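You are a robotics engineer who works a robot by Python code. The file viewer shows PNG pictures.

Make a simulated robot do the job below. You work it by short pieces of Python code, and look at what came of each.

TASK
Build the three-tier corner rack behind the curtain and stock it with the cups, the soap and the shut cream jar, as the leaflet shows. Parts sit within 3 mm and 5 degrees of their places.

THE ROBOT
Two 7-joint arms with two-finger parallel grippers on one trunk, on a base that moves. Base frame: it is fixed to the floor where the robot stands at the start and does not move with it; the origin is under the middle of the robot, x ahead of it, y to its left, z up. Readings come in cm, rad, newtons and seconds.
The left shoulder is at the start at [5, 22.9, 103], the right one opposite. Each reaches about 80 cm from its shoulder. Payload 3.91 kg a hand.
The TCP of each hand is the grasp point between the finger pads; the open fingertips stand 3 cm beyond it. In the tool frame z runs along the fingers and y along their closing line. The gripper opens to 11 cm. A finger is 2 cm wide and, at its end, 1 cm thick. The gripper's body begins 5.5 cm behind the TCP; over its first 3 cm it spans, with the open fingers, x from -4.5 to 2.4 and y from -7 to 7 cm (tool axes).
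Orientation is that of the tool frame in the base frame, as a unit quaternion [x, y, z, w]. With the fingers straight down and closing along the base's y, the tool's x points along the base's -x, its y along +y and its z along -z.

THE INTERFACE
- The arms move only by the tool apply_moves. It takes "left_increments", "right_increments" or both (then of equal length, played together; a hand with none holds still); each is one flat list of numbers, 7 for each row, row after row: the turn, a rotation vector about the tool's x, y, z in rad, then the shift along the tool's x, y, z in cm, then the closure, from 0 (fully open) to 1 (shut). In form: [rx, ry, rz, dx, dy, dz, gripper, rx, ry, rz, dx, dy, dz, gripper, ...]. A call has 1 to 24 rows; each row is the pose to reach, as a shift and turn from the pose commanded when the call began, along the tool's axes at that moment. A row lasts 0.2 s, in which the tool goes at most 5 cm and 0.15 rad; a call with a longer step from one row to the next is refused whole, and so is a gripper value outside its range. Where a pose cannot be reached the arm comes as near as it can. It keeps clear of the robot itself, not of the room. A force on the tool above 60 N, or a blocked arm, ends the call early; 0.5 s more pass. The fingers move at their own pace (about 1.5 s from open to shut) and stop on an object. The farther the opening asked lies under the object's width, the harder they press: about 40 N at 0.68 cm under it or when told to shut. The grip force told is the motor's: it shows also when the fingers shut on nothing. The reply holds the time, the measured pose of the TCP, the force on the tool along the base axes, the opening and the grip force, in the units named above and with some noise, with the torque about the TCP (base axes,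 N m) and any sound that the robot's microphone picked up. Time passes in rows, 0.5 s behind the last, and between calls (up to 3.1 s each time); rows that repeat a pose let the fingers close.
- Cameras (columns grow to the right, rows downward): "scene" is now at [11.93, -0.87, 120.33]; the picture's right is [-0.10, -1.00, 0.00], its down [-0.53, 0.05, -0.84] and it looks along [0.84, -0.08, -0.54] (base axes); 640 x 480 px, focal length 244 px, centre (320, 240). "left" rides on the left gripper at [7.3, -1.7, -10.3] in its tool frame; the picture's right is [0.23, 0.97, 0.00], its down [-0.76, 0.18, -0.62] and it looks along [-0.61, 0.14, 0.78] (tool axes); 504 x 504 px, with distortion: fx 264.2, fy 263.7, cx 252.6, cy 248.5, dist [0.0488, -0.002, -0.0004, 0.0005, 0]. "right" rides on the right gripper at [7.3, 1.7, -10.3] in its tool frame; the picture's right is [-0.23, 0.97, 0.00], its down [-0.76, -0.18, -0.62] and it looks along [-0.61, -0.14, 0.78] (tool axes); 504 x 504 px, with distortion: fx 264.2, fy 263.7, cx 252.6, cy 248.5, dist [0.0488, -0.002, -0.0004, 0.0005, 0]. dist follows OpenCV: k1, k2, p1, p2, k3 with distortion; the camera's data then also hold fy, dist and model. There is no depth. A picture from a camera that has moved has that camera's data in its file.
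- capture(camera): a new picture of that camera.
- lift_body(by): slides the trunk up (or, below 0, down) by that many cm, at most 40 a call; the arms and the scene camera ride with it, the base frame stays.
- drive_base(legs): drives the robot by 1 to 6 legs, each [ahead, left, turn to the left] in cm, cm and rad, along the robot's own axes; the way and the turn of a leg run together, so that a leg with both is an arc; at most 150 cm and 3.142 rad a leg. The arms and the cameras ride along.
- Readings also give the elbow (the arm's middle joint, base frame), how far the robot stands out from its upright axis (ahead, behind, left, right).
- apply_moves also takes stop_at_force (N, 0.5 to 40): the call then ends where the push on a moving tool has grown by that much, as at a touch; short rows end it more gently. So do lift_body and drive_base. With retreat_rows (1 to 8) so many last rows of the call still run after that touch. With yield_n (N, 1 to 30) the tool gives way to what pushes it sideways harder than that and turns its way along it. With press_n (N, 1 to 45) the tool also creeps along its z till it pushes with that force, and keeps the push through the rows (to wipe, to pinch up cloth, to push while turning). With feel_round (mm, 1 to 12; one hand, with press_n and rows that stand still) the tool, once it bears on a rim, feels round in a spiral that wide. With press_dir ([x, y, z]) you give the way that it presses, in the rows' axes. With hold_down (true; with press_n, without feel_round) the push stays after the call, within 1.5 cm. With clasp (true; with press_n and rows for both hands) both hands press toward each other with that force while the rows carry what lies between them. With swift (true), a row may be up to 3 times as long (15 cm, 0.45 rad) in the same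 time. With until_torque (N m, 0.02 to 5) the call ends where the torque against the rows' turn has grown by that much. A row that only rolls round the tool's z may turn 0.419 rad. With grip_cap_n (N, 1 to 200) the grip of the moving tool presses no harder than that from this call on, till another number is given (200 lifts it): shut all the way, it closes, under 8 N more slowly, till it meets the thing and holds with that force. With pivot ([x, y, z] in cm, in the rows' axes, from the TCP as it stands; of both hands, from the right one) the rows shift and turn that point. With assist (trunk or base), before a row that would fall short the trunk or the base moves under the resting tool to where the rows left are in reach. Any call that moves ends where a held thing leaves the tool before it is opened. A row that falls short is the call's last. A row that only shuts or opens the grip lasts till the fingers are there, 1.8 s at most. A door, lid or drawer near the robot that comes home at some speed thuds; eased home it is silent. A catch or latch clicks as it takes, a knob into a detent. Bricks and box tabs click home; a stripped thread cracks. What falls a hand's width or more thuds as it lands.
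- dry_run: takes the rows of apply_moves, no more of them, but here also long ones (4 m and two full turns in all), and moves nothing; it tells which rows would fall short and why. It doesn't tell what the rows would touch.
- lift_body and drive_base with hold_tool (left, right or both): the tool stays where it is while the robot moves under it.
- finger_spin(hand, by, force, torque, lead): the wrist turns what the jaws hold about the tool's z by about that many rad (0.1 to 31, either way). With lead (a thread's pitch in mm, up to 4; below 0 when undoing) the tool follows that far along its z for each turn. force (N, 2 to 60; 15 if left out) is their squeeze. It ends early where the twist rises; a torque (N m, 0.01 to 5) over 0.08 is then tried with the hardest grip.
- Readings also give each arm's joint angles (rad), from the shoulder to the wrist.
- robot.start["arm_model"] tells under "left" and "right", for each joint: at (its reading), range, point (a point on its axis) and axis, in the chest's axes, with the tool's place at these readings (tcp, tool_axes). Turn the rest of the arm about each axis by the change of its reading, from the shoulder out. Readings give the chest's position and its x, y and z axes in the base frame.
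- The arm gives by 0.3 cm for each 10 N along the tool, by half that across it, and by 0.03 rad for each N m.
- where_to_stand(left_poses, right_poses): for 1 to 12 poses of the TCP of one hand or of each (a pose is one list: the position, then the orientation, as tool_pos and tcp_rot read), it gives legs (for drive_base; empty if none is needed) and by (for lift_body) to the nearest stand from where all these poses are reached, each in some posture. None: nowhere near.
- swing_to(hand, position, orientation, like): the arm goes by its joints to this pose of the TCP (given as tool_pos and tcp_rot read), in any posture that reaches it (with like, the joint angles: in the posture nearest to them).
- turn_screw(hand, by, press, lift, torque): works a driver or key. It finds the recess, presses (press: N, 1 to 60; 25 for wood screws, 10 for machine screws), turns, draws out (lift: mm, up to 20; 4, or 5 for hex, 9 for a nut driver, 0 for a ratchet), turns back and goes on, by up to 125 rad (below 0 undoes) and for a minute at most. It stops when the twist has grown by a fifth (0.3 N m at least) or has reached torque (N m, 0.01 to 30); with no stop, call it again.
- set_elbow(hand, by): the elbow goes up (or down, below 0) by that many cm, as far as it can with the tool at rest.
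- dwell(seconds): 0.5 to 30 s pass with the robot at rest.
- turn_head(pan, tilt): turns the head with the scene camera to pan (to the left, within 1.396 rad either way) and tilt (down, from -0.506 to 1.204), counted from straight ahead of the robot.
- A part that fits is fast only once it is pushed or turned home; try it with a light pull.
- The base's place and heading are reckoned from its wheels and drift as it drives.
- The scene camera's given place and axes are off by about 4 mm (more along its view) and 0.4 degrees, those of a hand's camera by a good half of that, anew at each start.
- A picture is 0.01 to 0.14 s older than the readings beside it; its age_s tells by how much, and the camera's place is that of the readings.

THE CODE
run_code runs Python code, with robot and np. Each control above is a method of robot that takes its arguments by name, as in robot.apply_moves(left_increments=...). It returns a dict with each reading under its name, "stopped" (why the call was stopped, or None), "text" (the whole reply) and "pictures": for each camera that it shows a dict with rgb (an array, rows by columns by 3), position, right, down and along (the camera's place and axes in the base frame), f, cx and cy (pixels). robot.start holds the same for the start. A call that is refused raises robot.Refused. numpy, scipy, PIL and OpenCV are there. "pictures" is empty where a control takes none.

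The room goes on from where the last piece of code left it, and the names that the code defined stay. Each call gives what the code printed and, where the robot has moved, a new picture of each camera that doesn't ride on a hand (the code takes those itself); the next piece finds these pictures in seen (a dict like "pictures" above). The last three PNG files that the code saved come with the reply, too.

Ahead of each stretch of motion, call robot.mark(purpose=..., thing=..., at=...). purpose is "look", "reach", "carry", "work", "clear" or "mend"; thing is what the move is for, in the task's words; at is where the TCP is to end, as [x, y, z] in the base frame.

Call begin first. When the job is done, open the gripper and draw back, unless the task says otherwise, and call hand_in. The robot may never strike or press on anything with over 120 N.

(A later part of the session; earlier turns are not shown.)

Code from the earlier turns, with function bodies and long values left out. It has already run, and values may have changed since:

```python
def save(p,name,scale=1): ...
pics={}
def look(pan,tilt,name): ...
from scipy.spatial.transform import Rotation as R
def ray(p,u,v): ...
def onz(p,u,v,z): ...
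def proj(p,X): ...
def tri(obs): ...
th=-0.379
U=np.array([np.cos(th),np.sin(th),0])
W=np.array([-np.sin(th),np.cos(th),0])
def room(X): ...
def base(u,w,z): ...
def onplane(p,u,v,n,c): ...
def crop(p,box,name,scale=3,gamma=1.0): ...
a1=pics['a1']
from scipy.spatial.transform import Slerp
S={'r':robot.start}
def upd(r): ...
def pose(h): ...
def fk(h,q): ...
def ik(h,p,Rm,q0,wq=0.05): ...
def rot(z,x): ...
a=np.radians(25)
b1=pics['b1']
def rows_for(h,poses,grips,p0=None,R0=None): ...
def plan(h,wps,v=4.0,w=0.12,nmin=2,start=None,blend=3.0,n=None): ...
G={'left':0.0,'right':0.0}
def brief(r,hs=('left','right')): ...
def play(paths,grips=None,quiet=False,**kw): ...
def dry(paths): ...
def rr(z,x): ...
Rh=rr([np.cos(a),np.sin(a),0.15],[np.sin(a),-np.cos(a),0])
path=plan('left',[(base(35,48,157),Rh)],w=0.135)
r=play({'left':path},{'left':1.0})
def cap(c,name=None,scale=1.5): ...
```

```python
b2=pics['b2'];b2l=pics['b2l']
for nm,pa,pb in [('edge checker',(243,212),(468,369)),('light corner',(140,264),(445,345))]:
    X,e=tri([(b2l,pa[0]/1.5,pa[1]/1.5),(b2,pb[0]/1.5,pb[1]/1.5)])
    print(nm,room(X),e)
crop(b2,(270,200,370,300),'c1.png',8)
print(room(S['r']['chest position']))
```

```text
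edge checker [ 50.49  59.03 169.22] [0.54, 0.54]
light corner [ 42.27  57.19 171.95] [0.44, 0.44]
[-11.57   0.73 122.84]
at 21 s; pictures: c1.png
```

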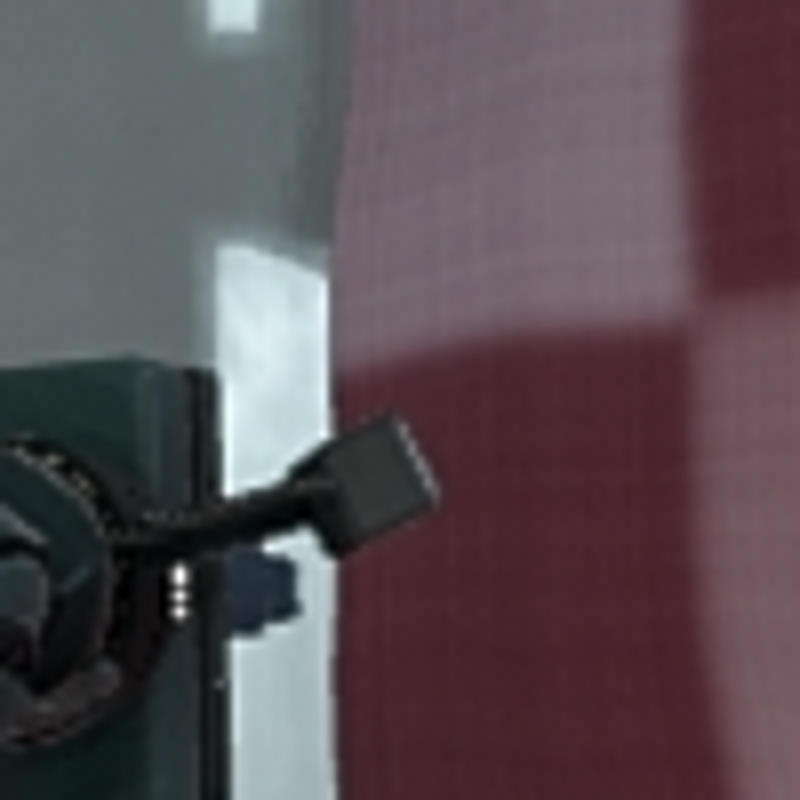

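```python
def chest():
    r=S['r'];return np.array(r['chest position'],float),np.array(r['chest axes'],float).T
print(chest())
def chestR():
    hd=S['r']['robot x, y, heading'][2];return R.from_euler('z',hd).as_matrix()
def sim(h,path,q=None,show=1):
    c=np.array(S['r']['chest position']);Cm=chestR()
    q=np.array(S['r'][h+'_joint angles']) if q is None else q
    for i,(p,Rt) in enumerate(path):
        q,e=ik(h,Cm.T@(p-c),Cm.T@Rt.as_matrix(),q)
        pts=fk(h,q)[2]@Cm.T+c
        if i%show==0 or i==len(path)-1: print(i,'tcp',room(p),'elb',room(pts[3]),'wr',room(pts[5]),'q',q,'e%.2f'%e)
    return q
path=plan('left',[(base(41,53.0,157),Rh),(base(47,53.3,157),Rh)],v=2)
sim('left',path);
```

```text
(array([-10.48,   4.96, 122.84]), array([[ 0.93,  0.38,  0.  ],
       [-0.38,  0.93,  0.  ],
       [-0.  , -0.  ,  1.  ]]))
0 tcp [ 35.78  48.78 156.96] elb [  3.86  51.93 130.38] wr [ 18.71  40.95 154.11] q [ 2.16  1.22 -1.18  1.68 -2.46  1.2  -0.9 ] e0.00
1 tcp [ 37.31  50.01 156.97] elb [  4.35  51.72 130.47] wr [ 20.24  42.15 154.13] q [ 2.14  1.2  -1.19  1.61 -2.47  1.14 -0.91] e0.00
2 tcp [ 38.83  51.24 156.98] elb [  4.93  51.46 130.61] wr [ 21.78  43.34 154.15] q [ 2.13  1.18 -1.2   1.54 -2.47  1.09 -0.93] e0.00
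3 tcp [ 40.43  52.25 156.99] elb [  5.66  51.08 130.85] wr [ 23.4   44.32 154.16] q [ 2.12  1.15 -1.2   1.47 -2.48  1.04 -0.95] e0.00
4 tcp [ 42.18  52.88 157.  ] elb [  6.59  50.55 131.19] wr [ 25.15  44.94 154.17] q [ 2.11  1.12 -1.21  1.4  -2.49  0.99 -0.96] e0.00
5 tcp [ 44.07  53.15 157.  ] elb [  7.7   49.85 131.62] wr [ 27.04  45.21 154.17] q [ 2.09  1.08 -1.22  1.32 -2.5   0.95 -0.97] e0.00
6 tcp [ 46.02  53.25 157.  ] elb [  8.91  48.99 132.1 ] wr [ 29.    45.31 154.17] q [ 2.08  1.03 -1.23  1.24 -2.52  0.91 -0.97] e0.00
7 tcp [ 47.   53.3 157. ] elb [  9.53  48.52 132.36] wr [ 29.97  45.36 154.17] q [ 2.08  1.   -1.23  1.19 -2.52  0.89 -0.97] e0.00
at 21 s; pictures: none, as the robot has not moved
```

```python
path=plan('left',[(base(41,53.0,157),Rh),(base(46,53.3,157),Rh)],v=2)
r=play({'left':path},stop_at_force=5)
cap('left','b3l');cap('scene','b3');
crop(pics['b3'],(270,220,370,320),'c1.png',8)
```

```text
t=26.5 stopped=None
 left: room [ 45.93  53.41 157.07] F [ 0.22 -0.02  0.2 ] w 0.0 gf 30.8 elbow [  9.3   48.87 131.99] q [ 2.07  1.02 -1.2   1.23 -2.52  0.91 -0.98]
  >> left joints allow a turn about the tool's z of: [2.269, -4.363]
at 28 s; pictures: scene, b3l.png, b3.png, c1.png
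```

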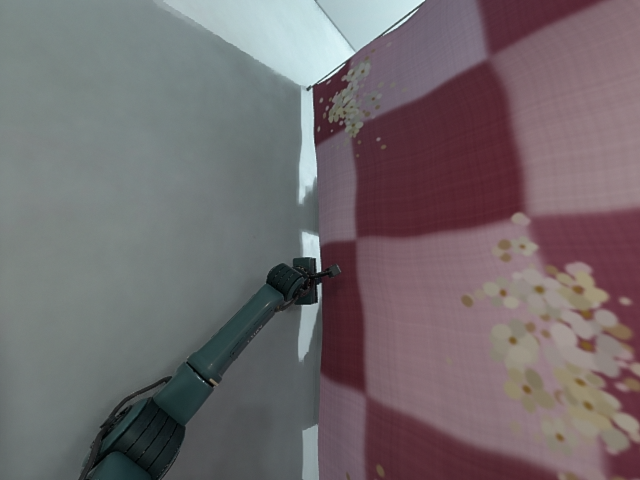

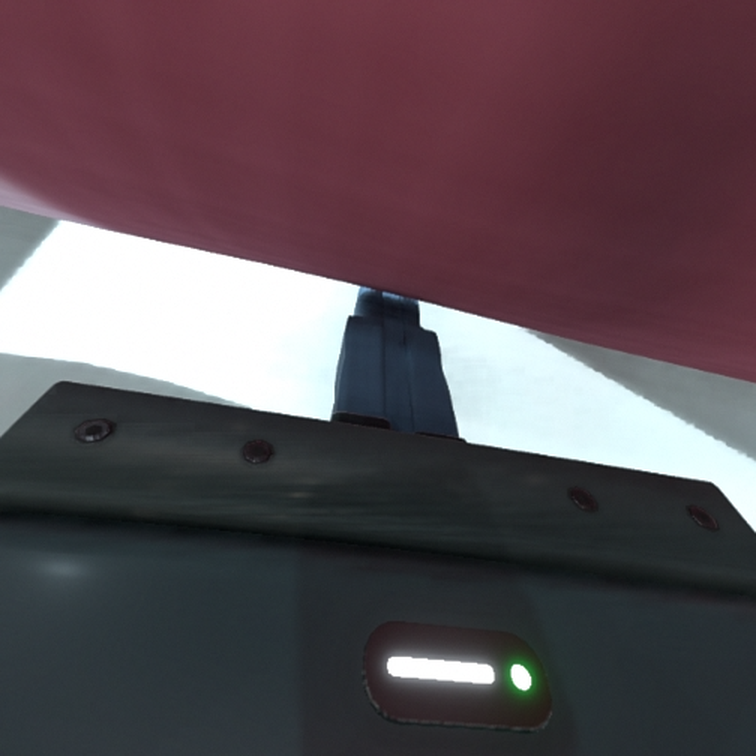

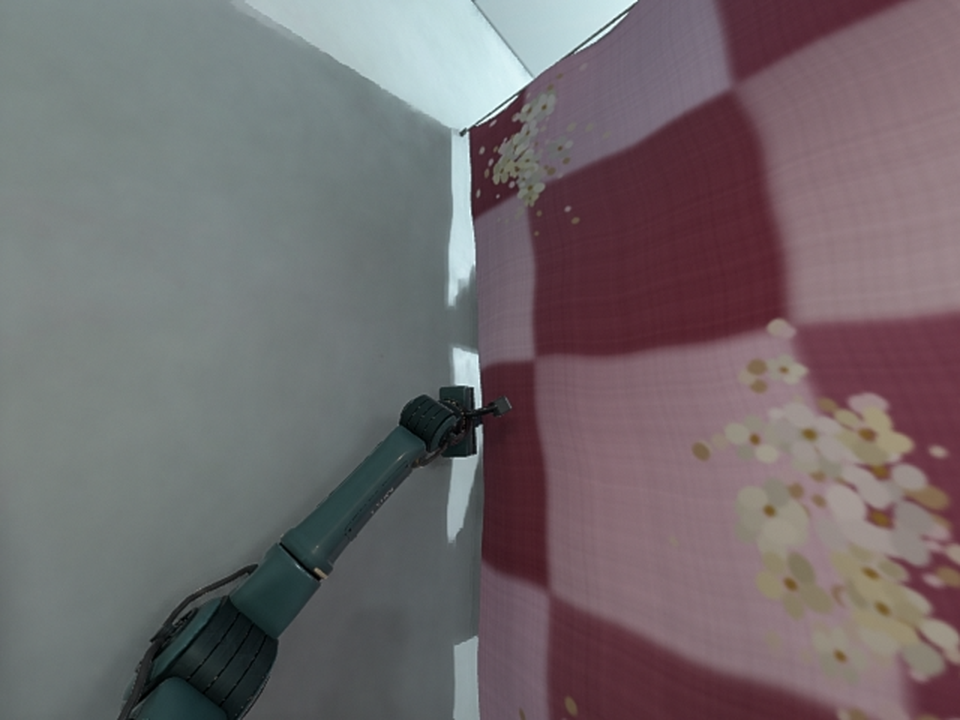

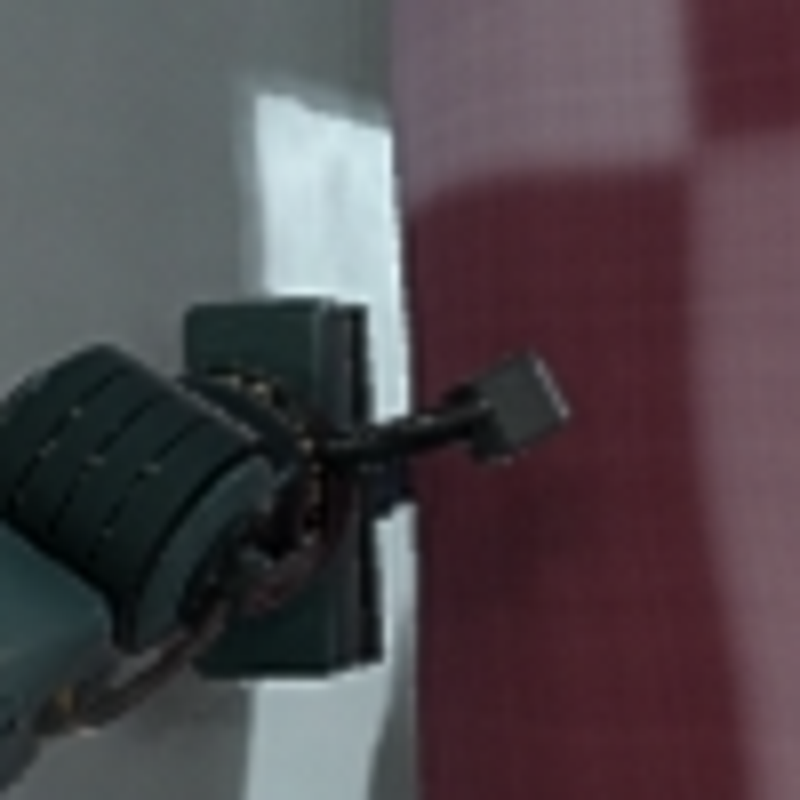

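```python
def Ra(deg,up=0.15):
    a=np.radians(deg);return rr([np.cos(a),np.sin(a),up],[np.sin(a),-np.cos(a),0])
path=plan('left',[(base(47.5,50.5,157),Ra(8)),(base(50,43,157),Ra(-12)),(base(53,30,157),Ra(-28))],v=3,w=0.1)
sim('left',path,show=2)
robot.mark(purpose="work", thing="curtain", at=list(base(53,30,157)))
r=play({'left':path})
cap('left','b4l');cap('scene','b4');
```

```text
0 tcp [ 46.19  52.93 157.06] elb [  8.97  49.05 131.86] wr [ 28.8   45.81 154.23] q [ 2.07  1.03 -1.19  1.23 -2.46  0.88 -1.02] e0.00
2 tcp [ 47.25  50.92 157.01] elb [  9.    49.11 131.62] wr [ 28.8   47.37 154.19] q [ 2.05  1.03 -1.16  1.19 -2.19  0.78 -1.22] e0.00
4 tcp [ 48.56  47.32 157.  ] elb [  9.97  48.52 131.58] wr [ 29.77  47.48 154.18] q [ 2.02  1.   -1.11  1.14 -1.92  0.72 -1.43] e0.00
6 tcp [ 49.97  42.86 157.  ] elb [ 11.76  47.25 131.58] wr [ 31.59  46.73 154.18] q [ 1.97  0.93 -1.04  1.08 -1.67  0.72 -1.65] e0.00
8 tcp [ 51.32  37.26 157.  ] elb [ 13.6   45.63 131.81] wr [ 33.57  43.4  154.18] q [ 1.95  0.85 -1.01  1.07 -1.59  0.71 -1.69] e0.00
10 tcp [ 52.66  31.45 157.  ] elb [ 15.7   43.39 132.12] wr [ 35.81  39.75 154.18] q [ 1.93  0.75 -0.99  1.04 -1.51  0.71 -1.76] e0.00
11 tcp [ 53.  30. 157.] elb [ 16.25  42.71 132.21] wr [ 36.41  38.82 154.18] q [ 1.92  0.73 -0.98  1.02 -1.49  0.71 -1.78] e0.00
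t=31.1 stopped=None
 left: room [ 53.05  30.03 157.07] F [0.32 1.1  0.5 ] w 0.0 gf 30.8 elbow [ 16.01  42.63 132.38] q [ 1.93  0.73 -1.01  1.02 -1.48  0.69 -1.77]
  >> left joints allow a turn about the tool's z of: [1.222, -4.887]
at 32 s; pictures: scene, b4l.png, b4.png
```

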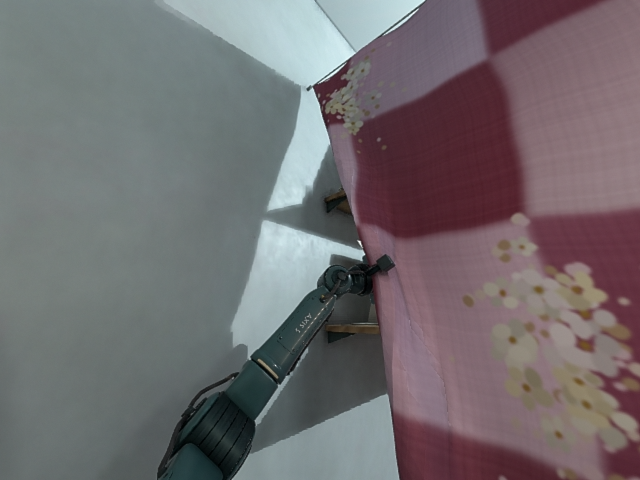

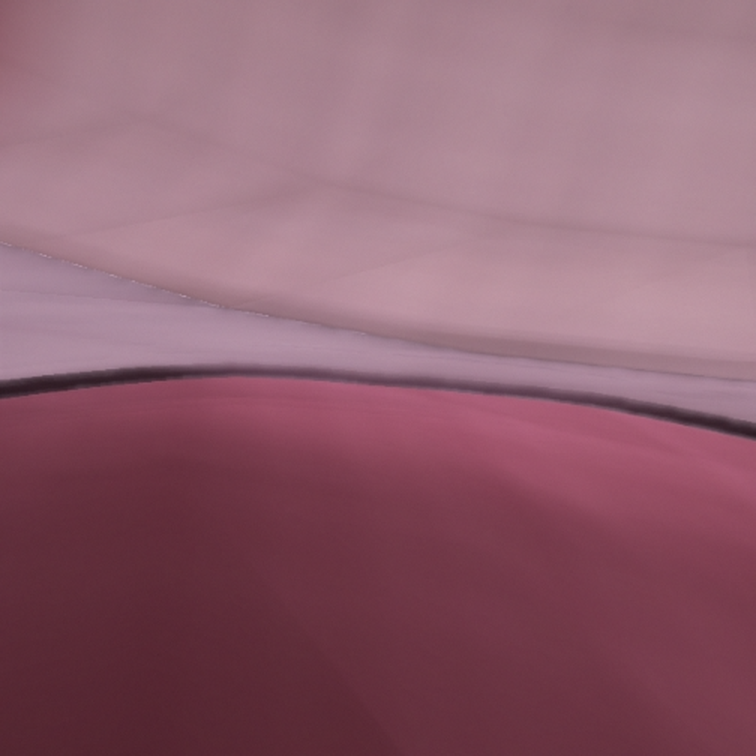

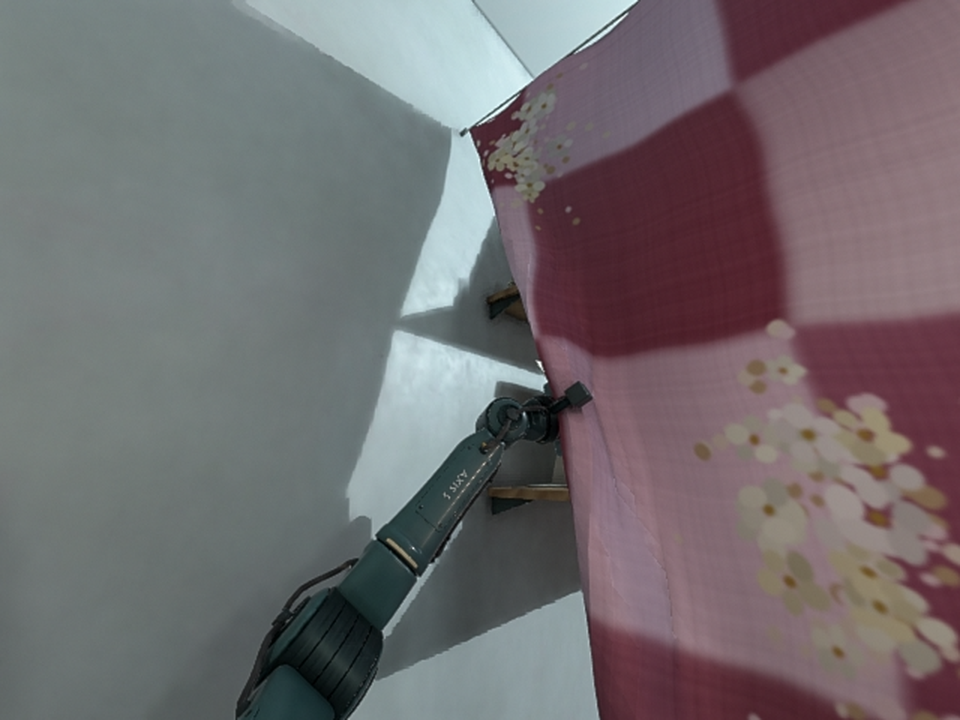

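```python
b4=pics['b4']
print(room(onplane(b4,490/1.5,492/1.5,W,57)),room(onplane(b4,488/1.5,297/1.5,W,57)))
path=plan('left',[(base(52,5,159),Ra(-38)),(base(50,-12,159),Ra(-45))],v=4,w=0.1)
sim('left',path,show=3);dry({'left':path})
robot.mark(purpose="work", thing="curtain", at=list(base(50,-12,159)))
r=play({'left':path})
look(0.1,0.0,'b5');
```

```text
[ 55.79  57.   144.55] [ 55.6   57.   187.65]
0 tcp [ 52.97  28.12 157.22] elb [ 16.26  42.39 132.71] wr [ 36.48  37.09 154.33] q [ 1.94  0.71 -1.03  1.04 -1.5   0.67 -1.73] e0.00
3 tcp [ 52.49  16.64 158.1 ] elb [ 18.22  38.41 134.56] wr [ 36.78  26.94 155.24] q [ 1.98  0.56 -1.11  1.09 -1.65  0.61 -1.48] e0.00
6 tcp [ 51.96   5.17 158.94] elb [ 20.    32.03 136.73] wr [ 37.14  16.72 156.11] q [ 2.03  0.34 -1.16  1.01 -1.74  0.56 -1.35] e0.00
9 tcp [ 50.67  -6.28 159.  ] elb [ 20.48  24.15 138.21] wr [ 36.85   6.45 156.18] q [ 2.06  0.08 -1.18  0.84 -1.78  0.51 -1.3 ] e0.00
11 tcp [ 50. -12. 159.] elb [ 19.78  18.92 138.68] wr [ 36.71   1.29 156.18] q [ 2.08 -0.09 -1.15  0.66 -1.73  0.48 -1.39] e0.00
DRY: every row is in reach
t=35.7 stopped=None
 left: room [ 50.05 -11.79 159.07] F [0.62 5.74 2.3 ] w 0.0 gf 31.2 elbow [ 19.81  18.76 138.81] q [ 2.08 -0.09 -1.15  0.65 -1.71  0.48 -1.41]
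  >> left joints allow a turn about the tool's z of: [1.571, -4.538]
b5 {'position': array([  0.91,   1.48, 145.62]), 'right': array([-0.28, -0.96,  0.  ]), 'down': array([-0., -0., -1.]), 'along': array([ 0.96, -0.28, -0.  ]), 'f': 243.5, 'cx': 320.0, 'cy': 240.0, 'age_s': 0.02}
at 38 s; pictures: scene, b5.png
```

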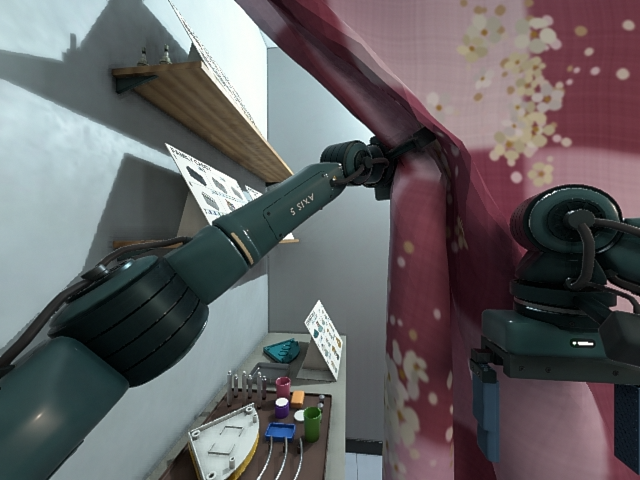

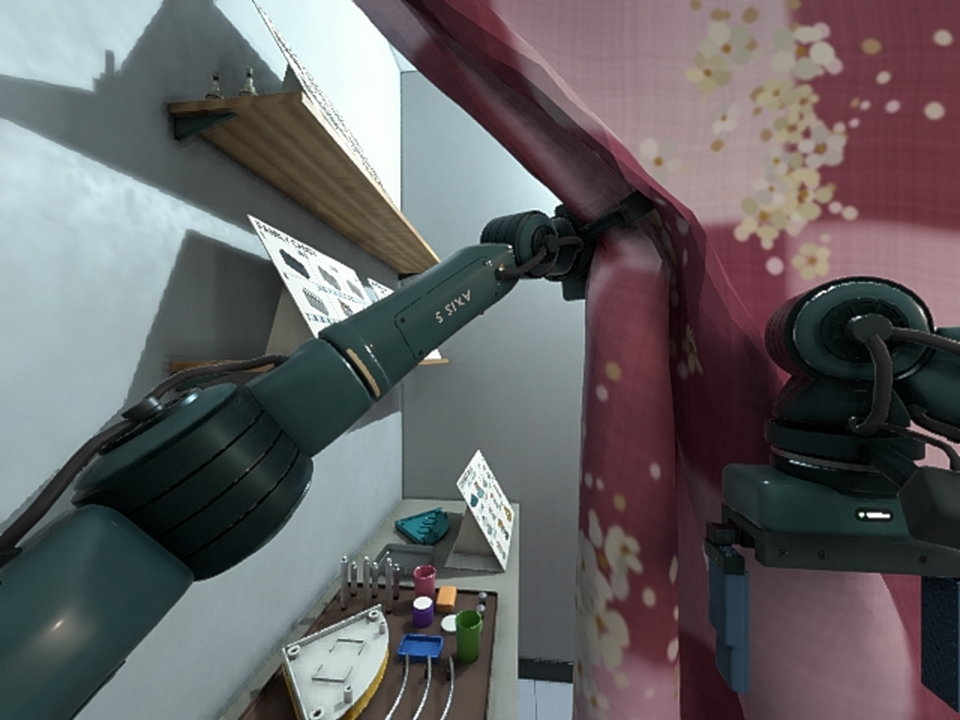

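```python
look(0.45,-0.5,'b6');
```

```text
b6 {'position': array([ -1.04,   4.5 , 149.69]), 'right': array([ 0.06, -1.  ,  0.  ]), 'down': array([ 0.48,  0.03, -0.88]), 'along': array([0.88, 0.06, 0.48]), 'f': 243.5, 'cx': 320.0, 'cy': 240.0, 'age_s': 0.018}
at 41 s; pictures: scene, b6.png
```

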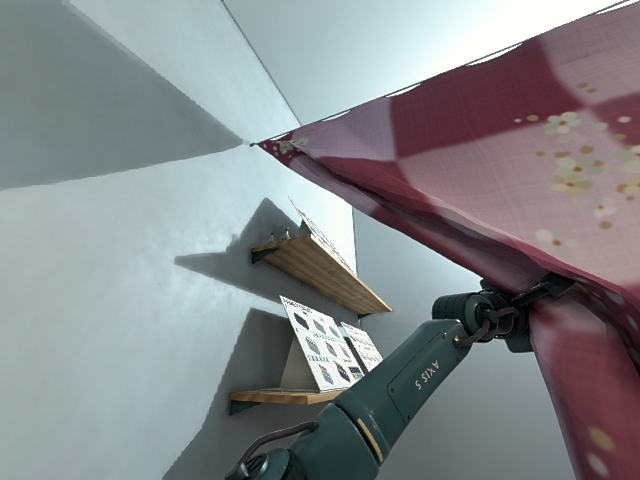

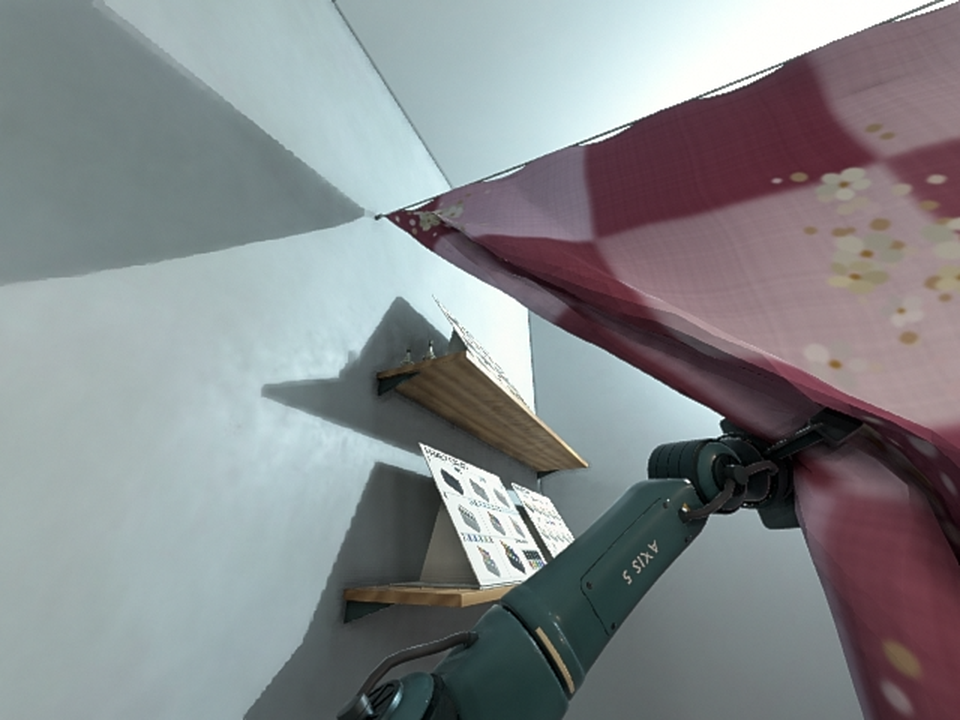

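```python
b6=pics['b6']
for u,v in [(387,215),(445,193),(483,180),(527,166),(585,147),(632,126),(697,100),(782,66),(808,56),(890,22)]:
    print('b6',room(onplane(b6,u/1.5,v/1.5,U,44)))
for u,v in [(470,128),(527,88),(570,57),(630,8)]:
    print('b1',room(onplane(b1,u/1.5,v/1.5,U,44)))
a2=pics['a2']
for u,v in [(597,2),(662,36),(702,52),(720,64),(765,82),(798,98),(830,112),(850,117)]:
    print('a2',room(onplane(a2,u/1.5,v/1.5,U,44)))
crop(b6,(230,40,480,200),'c1.png',4)
look(0.1,0.55,'b7');
```

```text
b6 [ 44.    51.57 224.98]
b6 [ 44.    34.85 223.77]
b6 [ 44.    25.21 222.59]
b6 [ 44.    15.19 221.03]
b6 [ 44.     3.58 219.38]
b6 [ 44.    -5.02 219.77]
b6 [ 44.   -15.56 219.44]
b6 [ 44.   -27.53 219.06]
b6 [ 44.   -30.82 218.87]
b6 [ 44.   -40.48 218.84]
b1 [ 44.    52.11 225.44]
b1 [ 44.    35.94 223.24]
b1 [ 44.    26.24 222.13]
b1 [ 44.    15.11 222.1 ]
a2 [ 44.   -37.07 220.1 ]
a2 [ 44.   -52.84 218.71]
a2 [ 44.   -64.01 219.72]
a2 [ 44.   -68.82 218.27]
a2 [ 44.   -83.19 219.46]
a2 [ 44.   -94.29 219.18]
a2 [  44.   -106.21  219.58]
a2 [  44.   -115.14  221.64]
b7 {'position': array([  0.87,   1.48, 140.5 ]), 'right': array([-0.28, -0.96,  0.  ]), 'down': array([-0.5 ,  0.15, -0.85]), 'along': array([ 0.82, -0.24, -0.52]), 'f': 243.5, 'cx': 320.0, 'cy': 240.0, 'age_s': 0.024}
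at 43 s; pictures: scene, c1.png, b7.png
```

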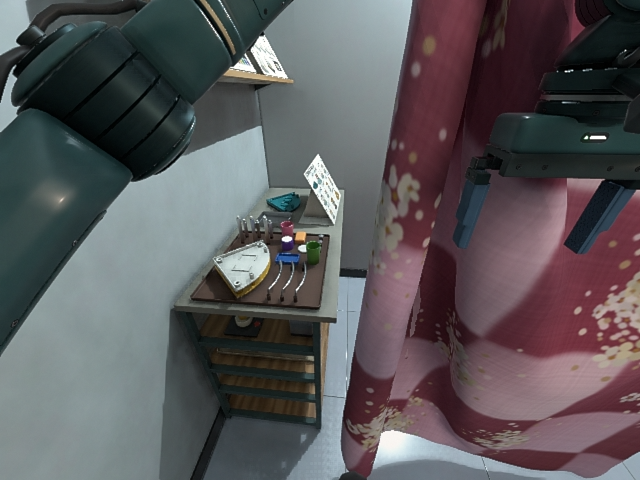

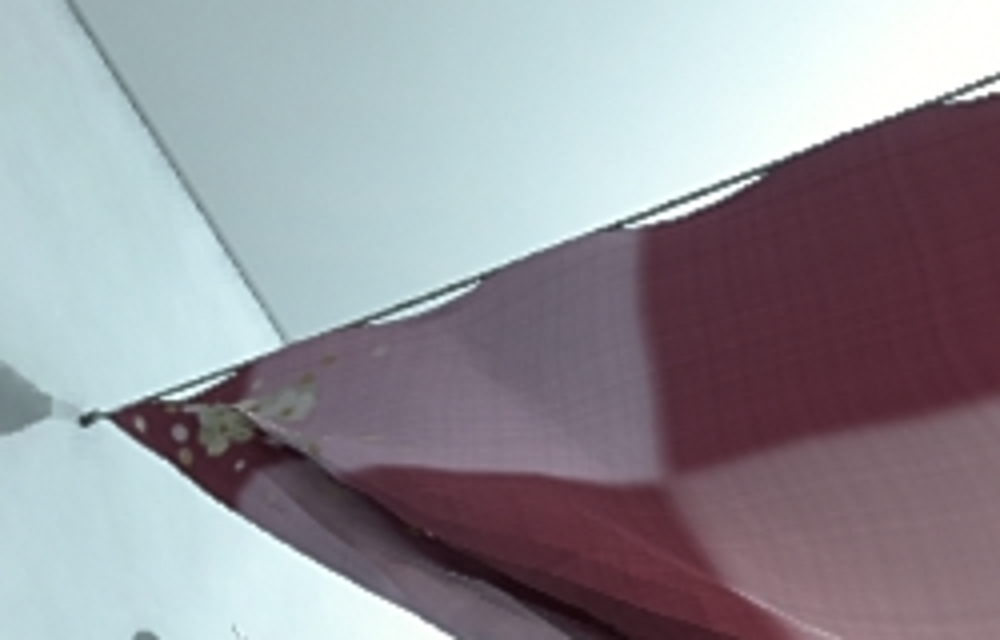

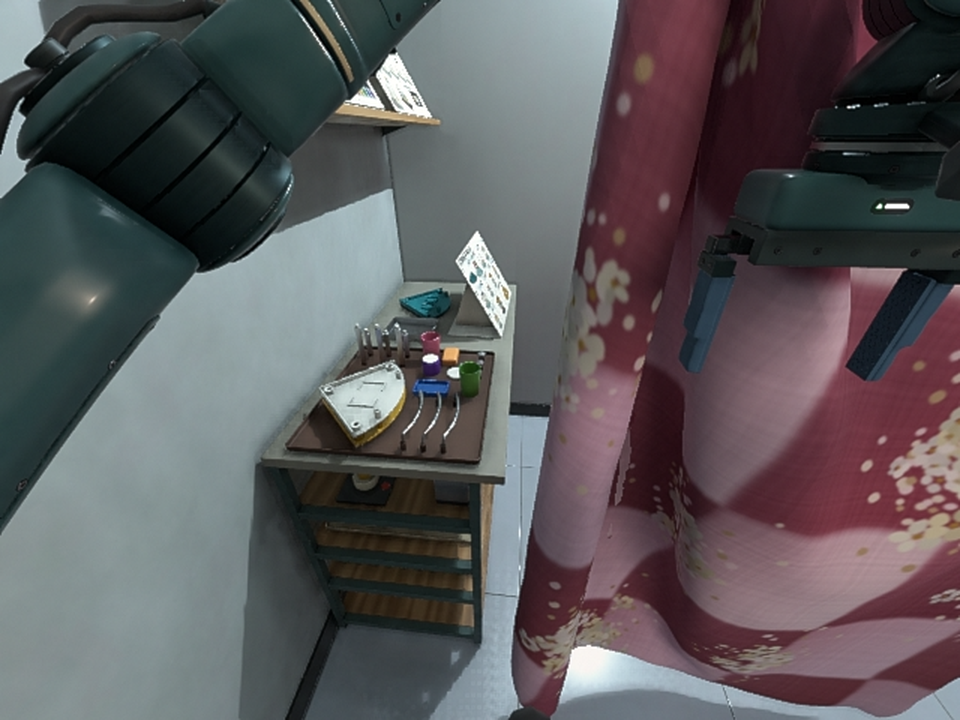

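```python
b7=pics['b7']
print('bench foot',room(onz(b7,481/1.5,642/1.5,0)),room(onz(b7,343/1.5,626/1.5,0)),'back wall',room(onz(b7,530/1.5,416/1.5,0)))
path=plan('left',[(base(51,8,158),Ra(-35)),(base(47,38,157),Ra(-5)),(base(33,42,155),Ra(10)),(base(26,36,150),Ra(0))],v=4,w=0.1,blend=6)
sim('left',path,show=3);dry({'left':path})
```

```text
bench foot [53.84  6.06  0.  ] [54.16 52.71  0.  ] back wall [169.11 -12.78   0.  ]
0 tcp [ 50.15  -9.81 158.96] elb [ 20.23  21.38 138.64] wr [ 36.69   3.3  156.14] q [ 2.07 -0.01 -1.18  0.76 -1.76  0.48 -1.32] e0.00
3 tcp [ 50.72   2.05 158.32] elb [ 20.03  31.44 137.2 ] wr [ 35.93  13.64 155.5 ] q [ 2.04  0.32 -1.21  1.08 -1.87  0.55 -1.16] e0.00
6 tcp [ 50.22  13.87 157.8 ] elb [ 17.38  39.11 135.61] wr [ 33.8   23.01 154.98] q [ 2.03  0.58 -1.21  1.27 -1.94  0.62 -1.1 ] e0.00
9 tcp [ 48.65  25.65 157.41] elb [ 13.46  44.84 134.05] wr [ 30.71  31.25 154.59] q [ 2.05  0.81 -1.21  1.39 -2.02  0.71 -1.05] e0.00
12 tcp [ 46.07  36.55 156.89] elb [  9.34  48.78 132.37] wr [ 27.37  38.37 154.07] q [ 2.07  1.   -1.21  1.45 -2.09  0.78 -1.05] e0.00
15 tcp [ 36.27  40.94 155.4 ] elb [  3.2   52.43 129.98] wr [ 17.6   38.8  152.58] q [ 2.14  1.24 -1.18  1.8  -2.23  1.05 -0.87] e0.00
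18 tcp [ 27.32  37.13 150.94] elb [ -2.6   54.36 126.64] wr [  8.54  36.51 148.12] q [ 2.18  1.47 -1.13  2.17 -2.1   1.13 -0.76] e0.00
19 tcp [ 26.  36. 150.] elb [ -3.5   54.53 126.06] wr [  7.21  36.   147.17] q [ 2.19  1.5  -1.12  2.23 -2.06  1.13 -0.74] e0.00
DRY: every row is in reach
at 43 s; pictures: scene
```

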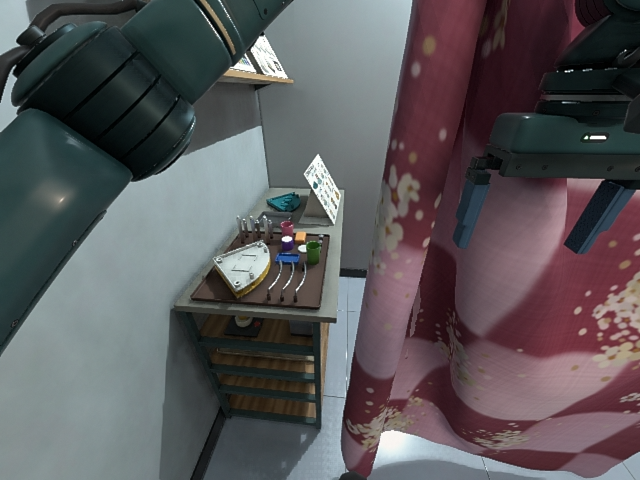

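```python
path=plan('left',[(base(50,8,158),Ra(-33)),(base(46,37,157),Ra(0)),(base(35,35,156),Ra(15)),(base(29,28,153),Ra(12))],v=3.5,w=0.1,blend=6)
sim('left',path,show=3)
robot.mark(purpose="mend", thing="curtain", at=list(base(29,28,153)))
r=play({'left':path})
look(0.3,0.1,'b8');
```

```text
0 tcp [ 50.05 -10.12 158.98] elb [ 20.17  21.15 138.7 ] wr [ 36.59   2.99 156.15] q [ 2.08 -0.02 -1.18  0.75 -1.77  0.48 -1.31] e0.00
3 tcp [ 50.02  -0.13 158.44] elb [ 20.08  30.25 137.7 ] wr [ 35.22  11.45 155.62] q [ 2.05  0.28 -1.22  1.08 -1.94  0.55 -1.08] e0.00
6 tcp [ 49.65   9.83 157.95] elb [ 18.12  37.2  136.34] wr [ 33.53  19.48 155.13] q [ 2.04  0.52 -1.22  1.27 -2.    0.62 -1.02] e0.00
9 tcp [ 48.38  19.75 157.59] elb [ 15.02  42.59 135.14] wr [ 30.68  26.06 154.77] q [ 2.06  0.72 -1.23  1.42 -2.12  0.73 -0.92] e0.00
12 tcp [ 47.01  29.65 157.25] elb [ 11.7   46.49 133.8 ] wr [ 28.42  32.38 154.43] q [ 2.08  0.89 -1.23  1.48 -2.18  0.81 -0.91] e0.00
15 tcp [ 43.13  36.06 156.75] elb [  8.49  49.17 132.73] wr [ 24.37  34.93 153.92] q [ 2.11  1.03 -1.24  1.61 -2.31  0.97 -0.83] e0.00
18 tcp [ 34.39  33.68 155.44] elb [  6.54  49.96 133.41] wr [ 16.2   28.95 152.62] q [ 2.21  1.07 -1.23  1.95 -2.44  1.39 -0.64] e0.00
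21 tcp [ 29.  28. 153.] elb [  6.61  49.45 134.53] wr [ 10.62  24.09 150.17] q [ 2.26  1.04 -1.2   2.17 -2.38  1.59 -0.5 ] e0.00
t=48.0 stopped=None
 left: room [ 28.77  27.67 152.97] F [-0.09 -0.04  0.2 ] w 0.0 gf 30.7 elbow [  6.48  49.07 134.89] q [ 2.29  1.04 -1.23  2.17 -2.38  1.59 -0.49]
  >> left joints allow a turn about the tool's z of: [2.618, -4.014]
b8 {'position': array([  1.41,   3.09, 144.64]), 'right': array([-0.09, -1.  ,  0.  ]), 'down': array([-0.1 ,  0.01, -1.  ]), 'along': array([ 0.99, -0.09, -0.1 ]), 'f': 243.5, 'cx': 320.0, 'cy': 240.0, 'age_s': 0.036}
at 50 s; pictures: scene, b8.png
```

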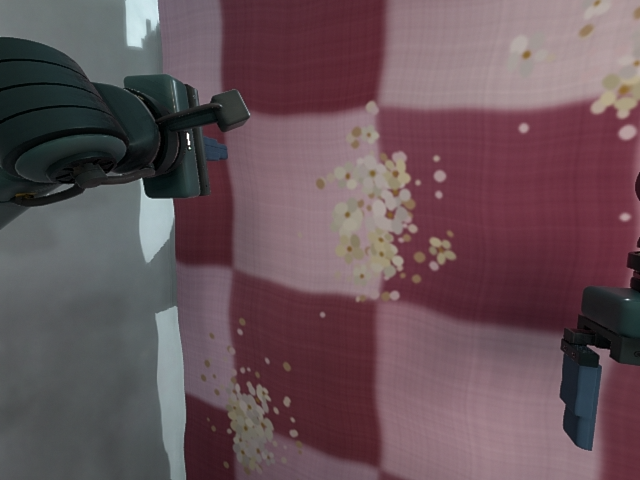

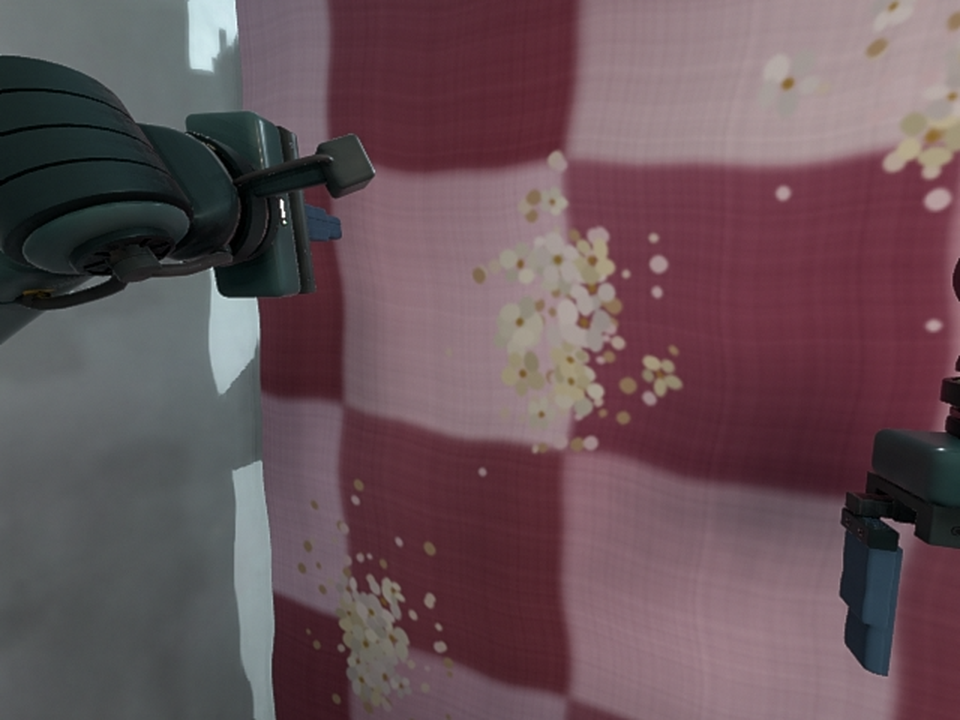

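```python
robot.mark(purpose="look", thing="curtain", at=list(base(29,28,153)))
look(-1.39,0.45,'b9');
```

```text
b9 {'position': array([ -9.8 ,  -5.17, 141.32]), 'right': array([-0.98,  0.21,  0.  ]), 'down': array([ 0.09,  0.43, -0.9 ]), 'along': array([-0.19, -0.88, -0.44]), 'f': 243.5, 'cx': 320.0, 'cy': 240.0, 'age_s': 0.021}
at 53 s; pictures: scene, b9.png
```

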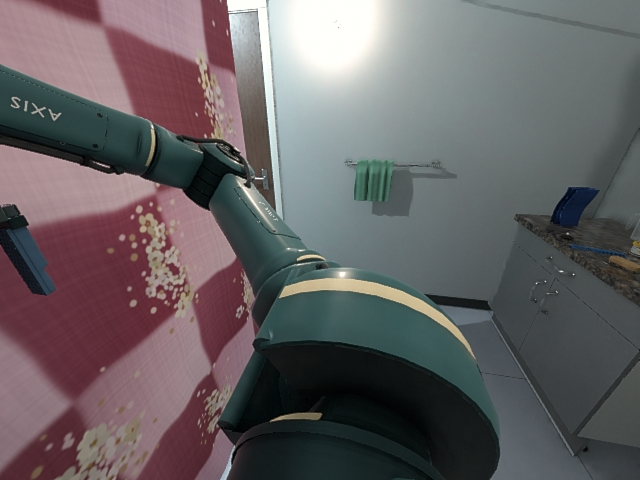

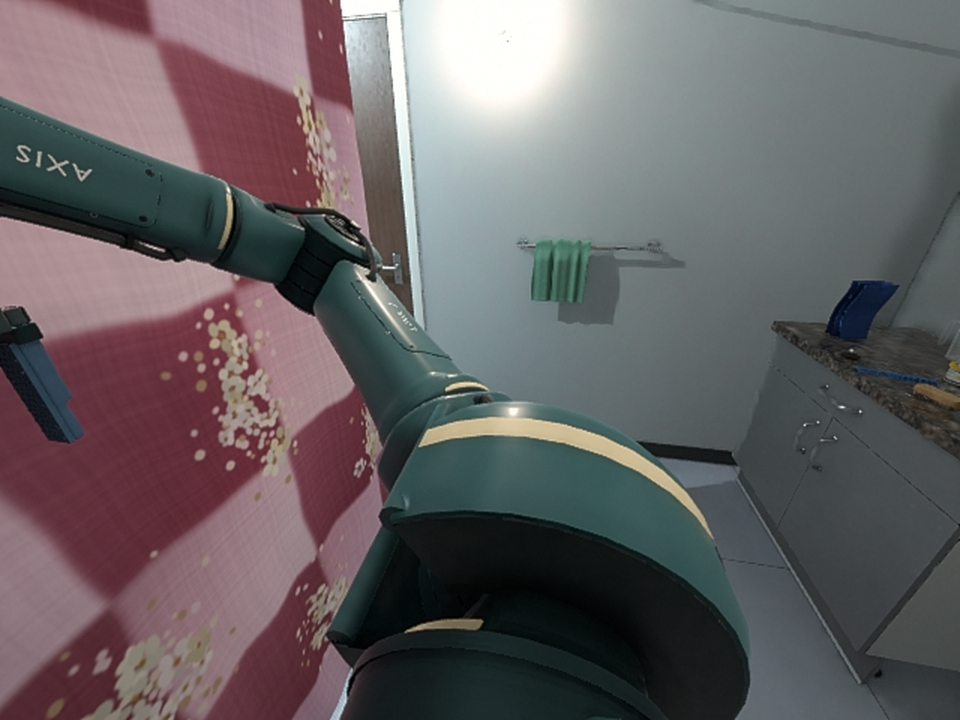

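```python
DOWN=rr([0,0,-1],[-1,0,0])
pl=plan('left',[(base(27,16,128),DOWN)],w=0.135)
pr=plan('right',[(base(26,-24,131),rr([0,0,-1],[0,1,0]))],n=len(pl))
sim('left',pl,show=3);sim('right',pr,show=4);dry({'left':pl,'right':pr});
```

```text
0 tcp [ 28.73  27.35 152.28] elb [  6.08  49.56 134.52] wr [ 10.14  24.11 150.01] q [ 2.28  1.06 -1.22  2.18 -2.32  1.57 -0.53] e0.00
3 tcp [ 28.43  25.4  148.11] elb [  4.91  50.58 133.34] wr [  9.57  26.2  150.31] q [ 2.27  1.12 -1.18  2.18 -1.98  1.47 -0.82] e0.00
6 tcp [ 28.13  23.46 143.95] elb [  5.23  50.54 133.08] wr [ 10.94  27.19 151.13] q [ 2.24  1.12 -1.17  2.12 -1.67  1.48 -1.13] e0.00
9 tcp [ 27.84  21.51 139.79] elb [  6.98  49.52 133.57] wr [ 14.01  26.64 151.77] q [ 2.2   1.05 -1.19  2.03 -1.44  1.57 -1.39] e0.00
12 tcp [ 27.54  19.57 135.63] elb [  9.8   47.52 134.31] wr [ 18.28  24.36 151.51] q [ 2.15  0.95 -1.23  1.94 -1.27  1.7  -1.6 ] e0.00
15 tcp [ 27.25  17.62 131.47] elb [ 13.23  44.51 134.8 ] wr [ 23.1   20.39 149.8 ] q [ 2.09  0.81 -1.3   1.84 -1.15  1.84 -1.78] e0.00
18 tcp [ 27.  16. 128.] elb [ 16.26  41.24 134.68] wr [ 27.    16.01 147.  ] q [ 2.03  0.67 -1.36  1.76 -1.09  1.96 -1.91] e0.00
0 tcp [ 25.5  -18.3  127.79] elb [ 14.15 -42.63 133.25] wr [ 25.55 -18.33 146.79] q [ 2.    0.77 -1.31  1.83 -1.09  2.01 -1.89] e0.00
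4 tcp [ 25.62 -19.6  128.53] elb [ 13.07 -43.33 133.95] wr [ 25.65 -19.63 147.52] q [ 2.05  0.8  -1.36  1.81 -1.07  2.01 -1.59] e0.00
8 tcp [ 25.73 -20.91 129.26] elb [ 11.98 -43.94 134.66] wr [ 25.75 -20.93 148.26] q [ 2.11  0.83 -1.41  1.79 -1.05  2.01 -1.3 ] e0.00
12 tcp [ 25.84 -22.21 129.99] elb [ 10.88 -44.46 135.38] wr [ 25.85 -22.22 148.99] q [ 2.17  0.86 -1.47  1.77 -1.04  2.01 -1.01] e0.00
16 tcp [ 25.96 -23.51 130.72] elb [  9.79 -44.89 136.1 ] wr [ 25.96 -23.52 149.72] q [ 2.23  0.88 -1.54  1.74 -1.03  2.01 -0.71] e0.00
18 tcp [ 26. -24. 131.] elb [  9.38 -45.02 136.37] wr [ 26. -24. 150.] q [ 2.25  0.88 -1.56  1.73 -1.02  2.01 -0.61] e0.00
DRY: every row is in reach
at 53 s; pictures: scene
```

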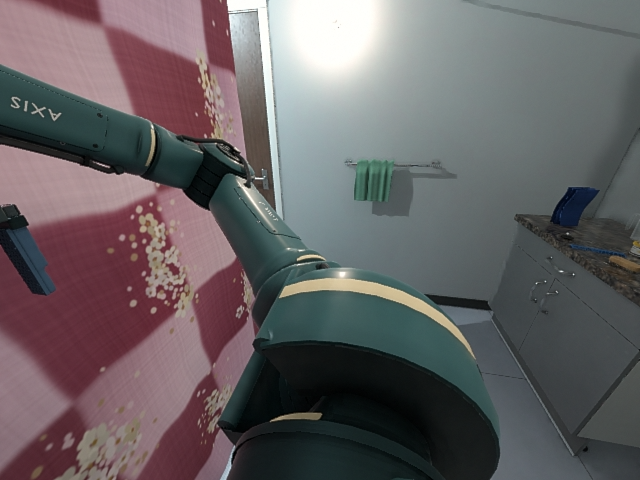

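```python
robot.mark(purpose="reach", thing="curtain", at=list(base(26,-24,131)))
r=play({'left':pl,'right':pr},{'left':list(np.linspace(1,0,len(pl)))})
cap('right','b10r');
```

```text
t=56.9 stopped=None
 left: room [ 27.12  16.07 127.93] F [-0.19 -0.07 -0.3 ] w 10.99 gf 0.0 elbow [ 14.53  41.4  137.18] q [ 2.16  0.69 -1.54  1.76 -1.03  1.87 -1.97]
 right: room [ 25.93 -23.89 130.94] F [ 0.71 -0.15  0.  ] w 10.98 gf 0.0 elbow [  6.94 -44.87 139.66] q [ 2.45  0.87 -1.83  1.74 -0.94  1.89 -0.68]
  >> left joints allow a turn about the tool's z of: [1.047, -5.411]
  >> right joints allow a turn about the tool's z of: [4.014, -2.269]
at 57 s; pictures: scene, b10r.png
```

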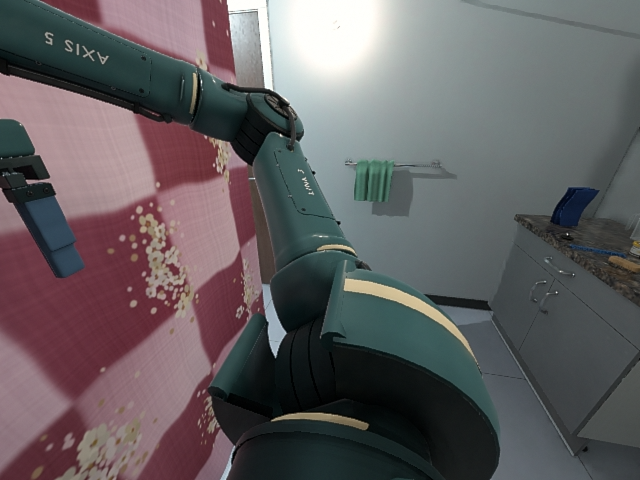

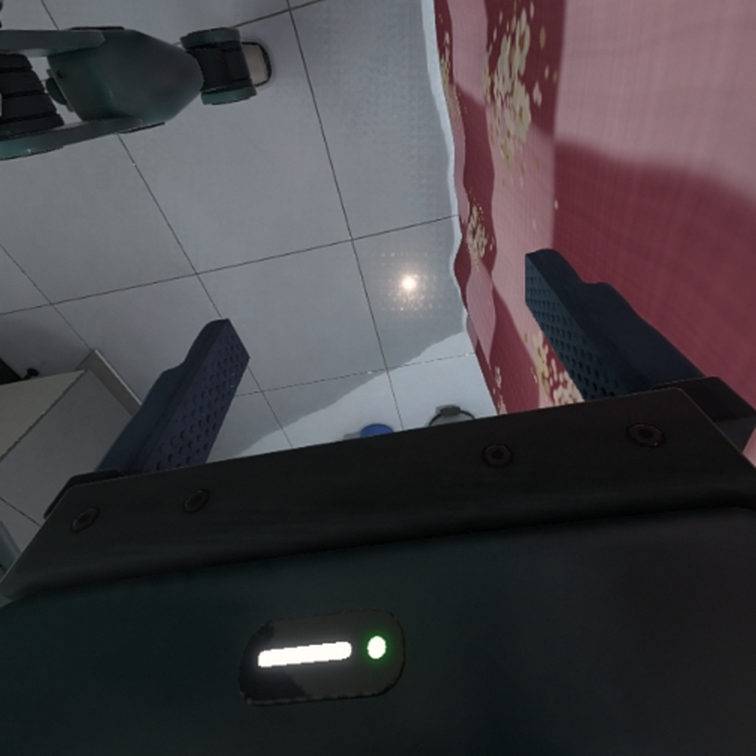

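```python
p=pics['b10r']
for nm,u,v,z in [('wheel',272,65,5),('wheel side',232,103,10),('bin',450,406,0),('bucket',377,424,0),('cab',97,350,0)]:
    print(nm,room(onz(p,u/1.5,v/1.5,z)))
def basepose():
    x,y,h=S['r']['robot x, y, heading'];c=S['r']['chest position']
    return room([c[0],c[1],0])[:2],h-th
def leg(p0,h0,p1,h1):
    d=np.array(p1,float)-np.array(p0,float);dh=h1-h0
    hm=h0+dh/2;k=1 if abs(dh)<1e-6 else (dh/2)/np.sin(dh/2)
    return [float(k*(np.cos(hm)*d[0]+np.sin(hm)*d[1])),float(k*(-np.sin(hm)*d[0]+np.cos(hm)*d[1])),float(dh)]
def drive(wps,**kw):
    p0,h0=basepose();legs=[]
    for u,w,h in wps:
        legs.append(leg(p0,h0,(u,w),h));p0,h0=(u,w),h
    r=upd(robot.drive_base(legs=legs,**kw));brief(r);print('base',basepose());return r
robot.mark(purpose="reach", thing="curtain", at=list(base(44,-113,158)))
drive([(-10,-88,0)])
look(-0.5,-0.1,'b11');
```

```text
wheel [ -0.89 -13.31   5.  ]
wheel side [-13.52 -18.46  10.  ]
bin [  31.3  -153.72    0.  ]
bucket [  -6.17 -157.88    0.  ]
cab [-112.04  -86.55    0.  ]
t=64.7 stopped=None
 left: room [ 27.65 -71.72 128.05] F [0.09 0.04 1.2 ] w 10.99 gf 0.1 elbow [ 15.03 -46.37 137.22] q [ 2.16  0.69 -1.54  1.76 -1.03  1.87 -1.97]
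 right: room [  26.53 -111.69  131.03] F [-0.02  0.85  0.  ] w 10.98 gf 0.0 elbow [   7.6  -132.54  139.41] q [ 2.45  0.87 -1.83  1.73 -0.94  1.89 -0.68]
base (array([-11.07, -87.07]), -0.008000000000000007)
b11 {'position': array([-34.22, -84.66, 146.55]), 'right': array([-0.77, -0.63,  0.  ]), 'down': array([ 0.06, -0.08, -1.  ]), 'along': array([ 0.63, -0.77,  0.1 ]), 'f': 243.5, 'cx': 320.0, 'cy': 240.0, 'age_s': 0.046}
at 66 s; pictures: scene, b11.png
```

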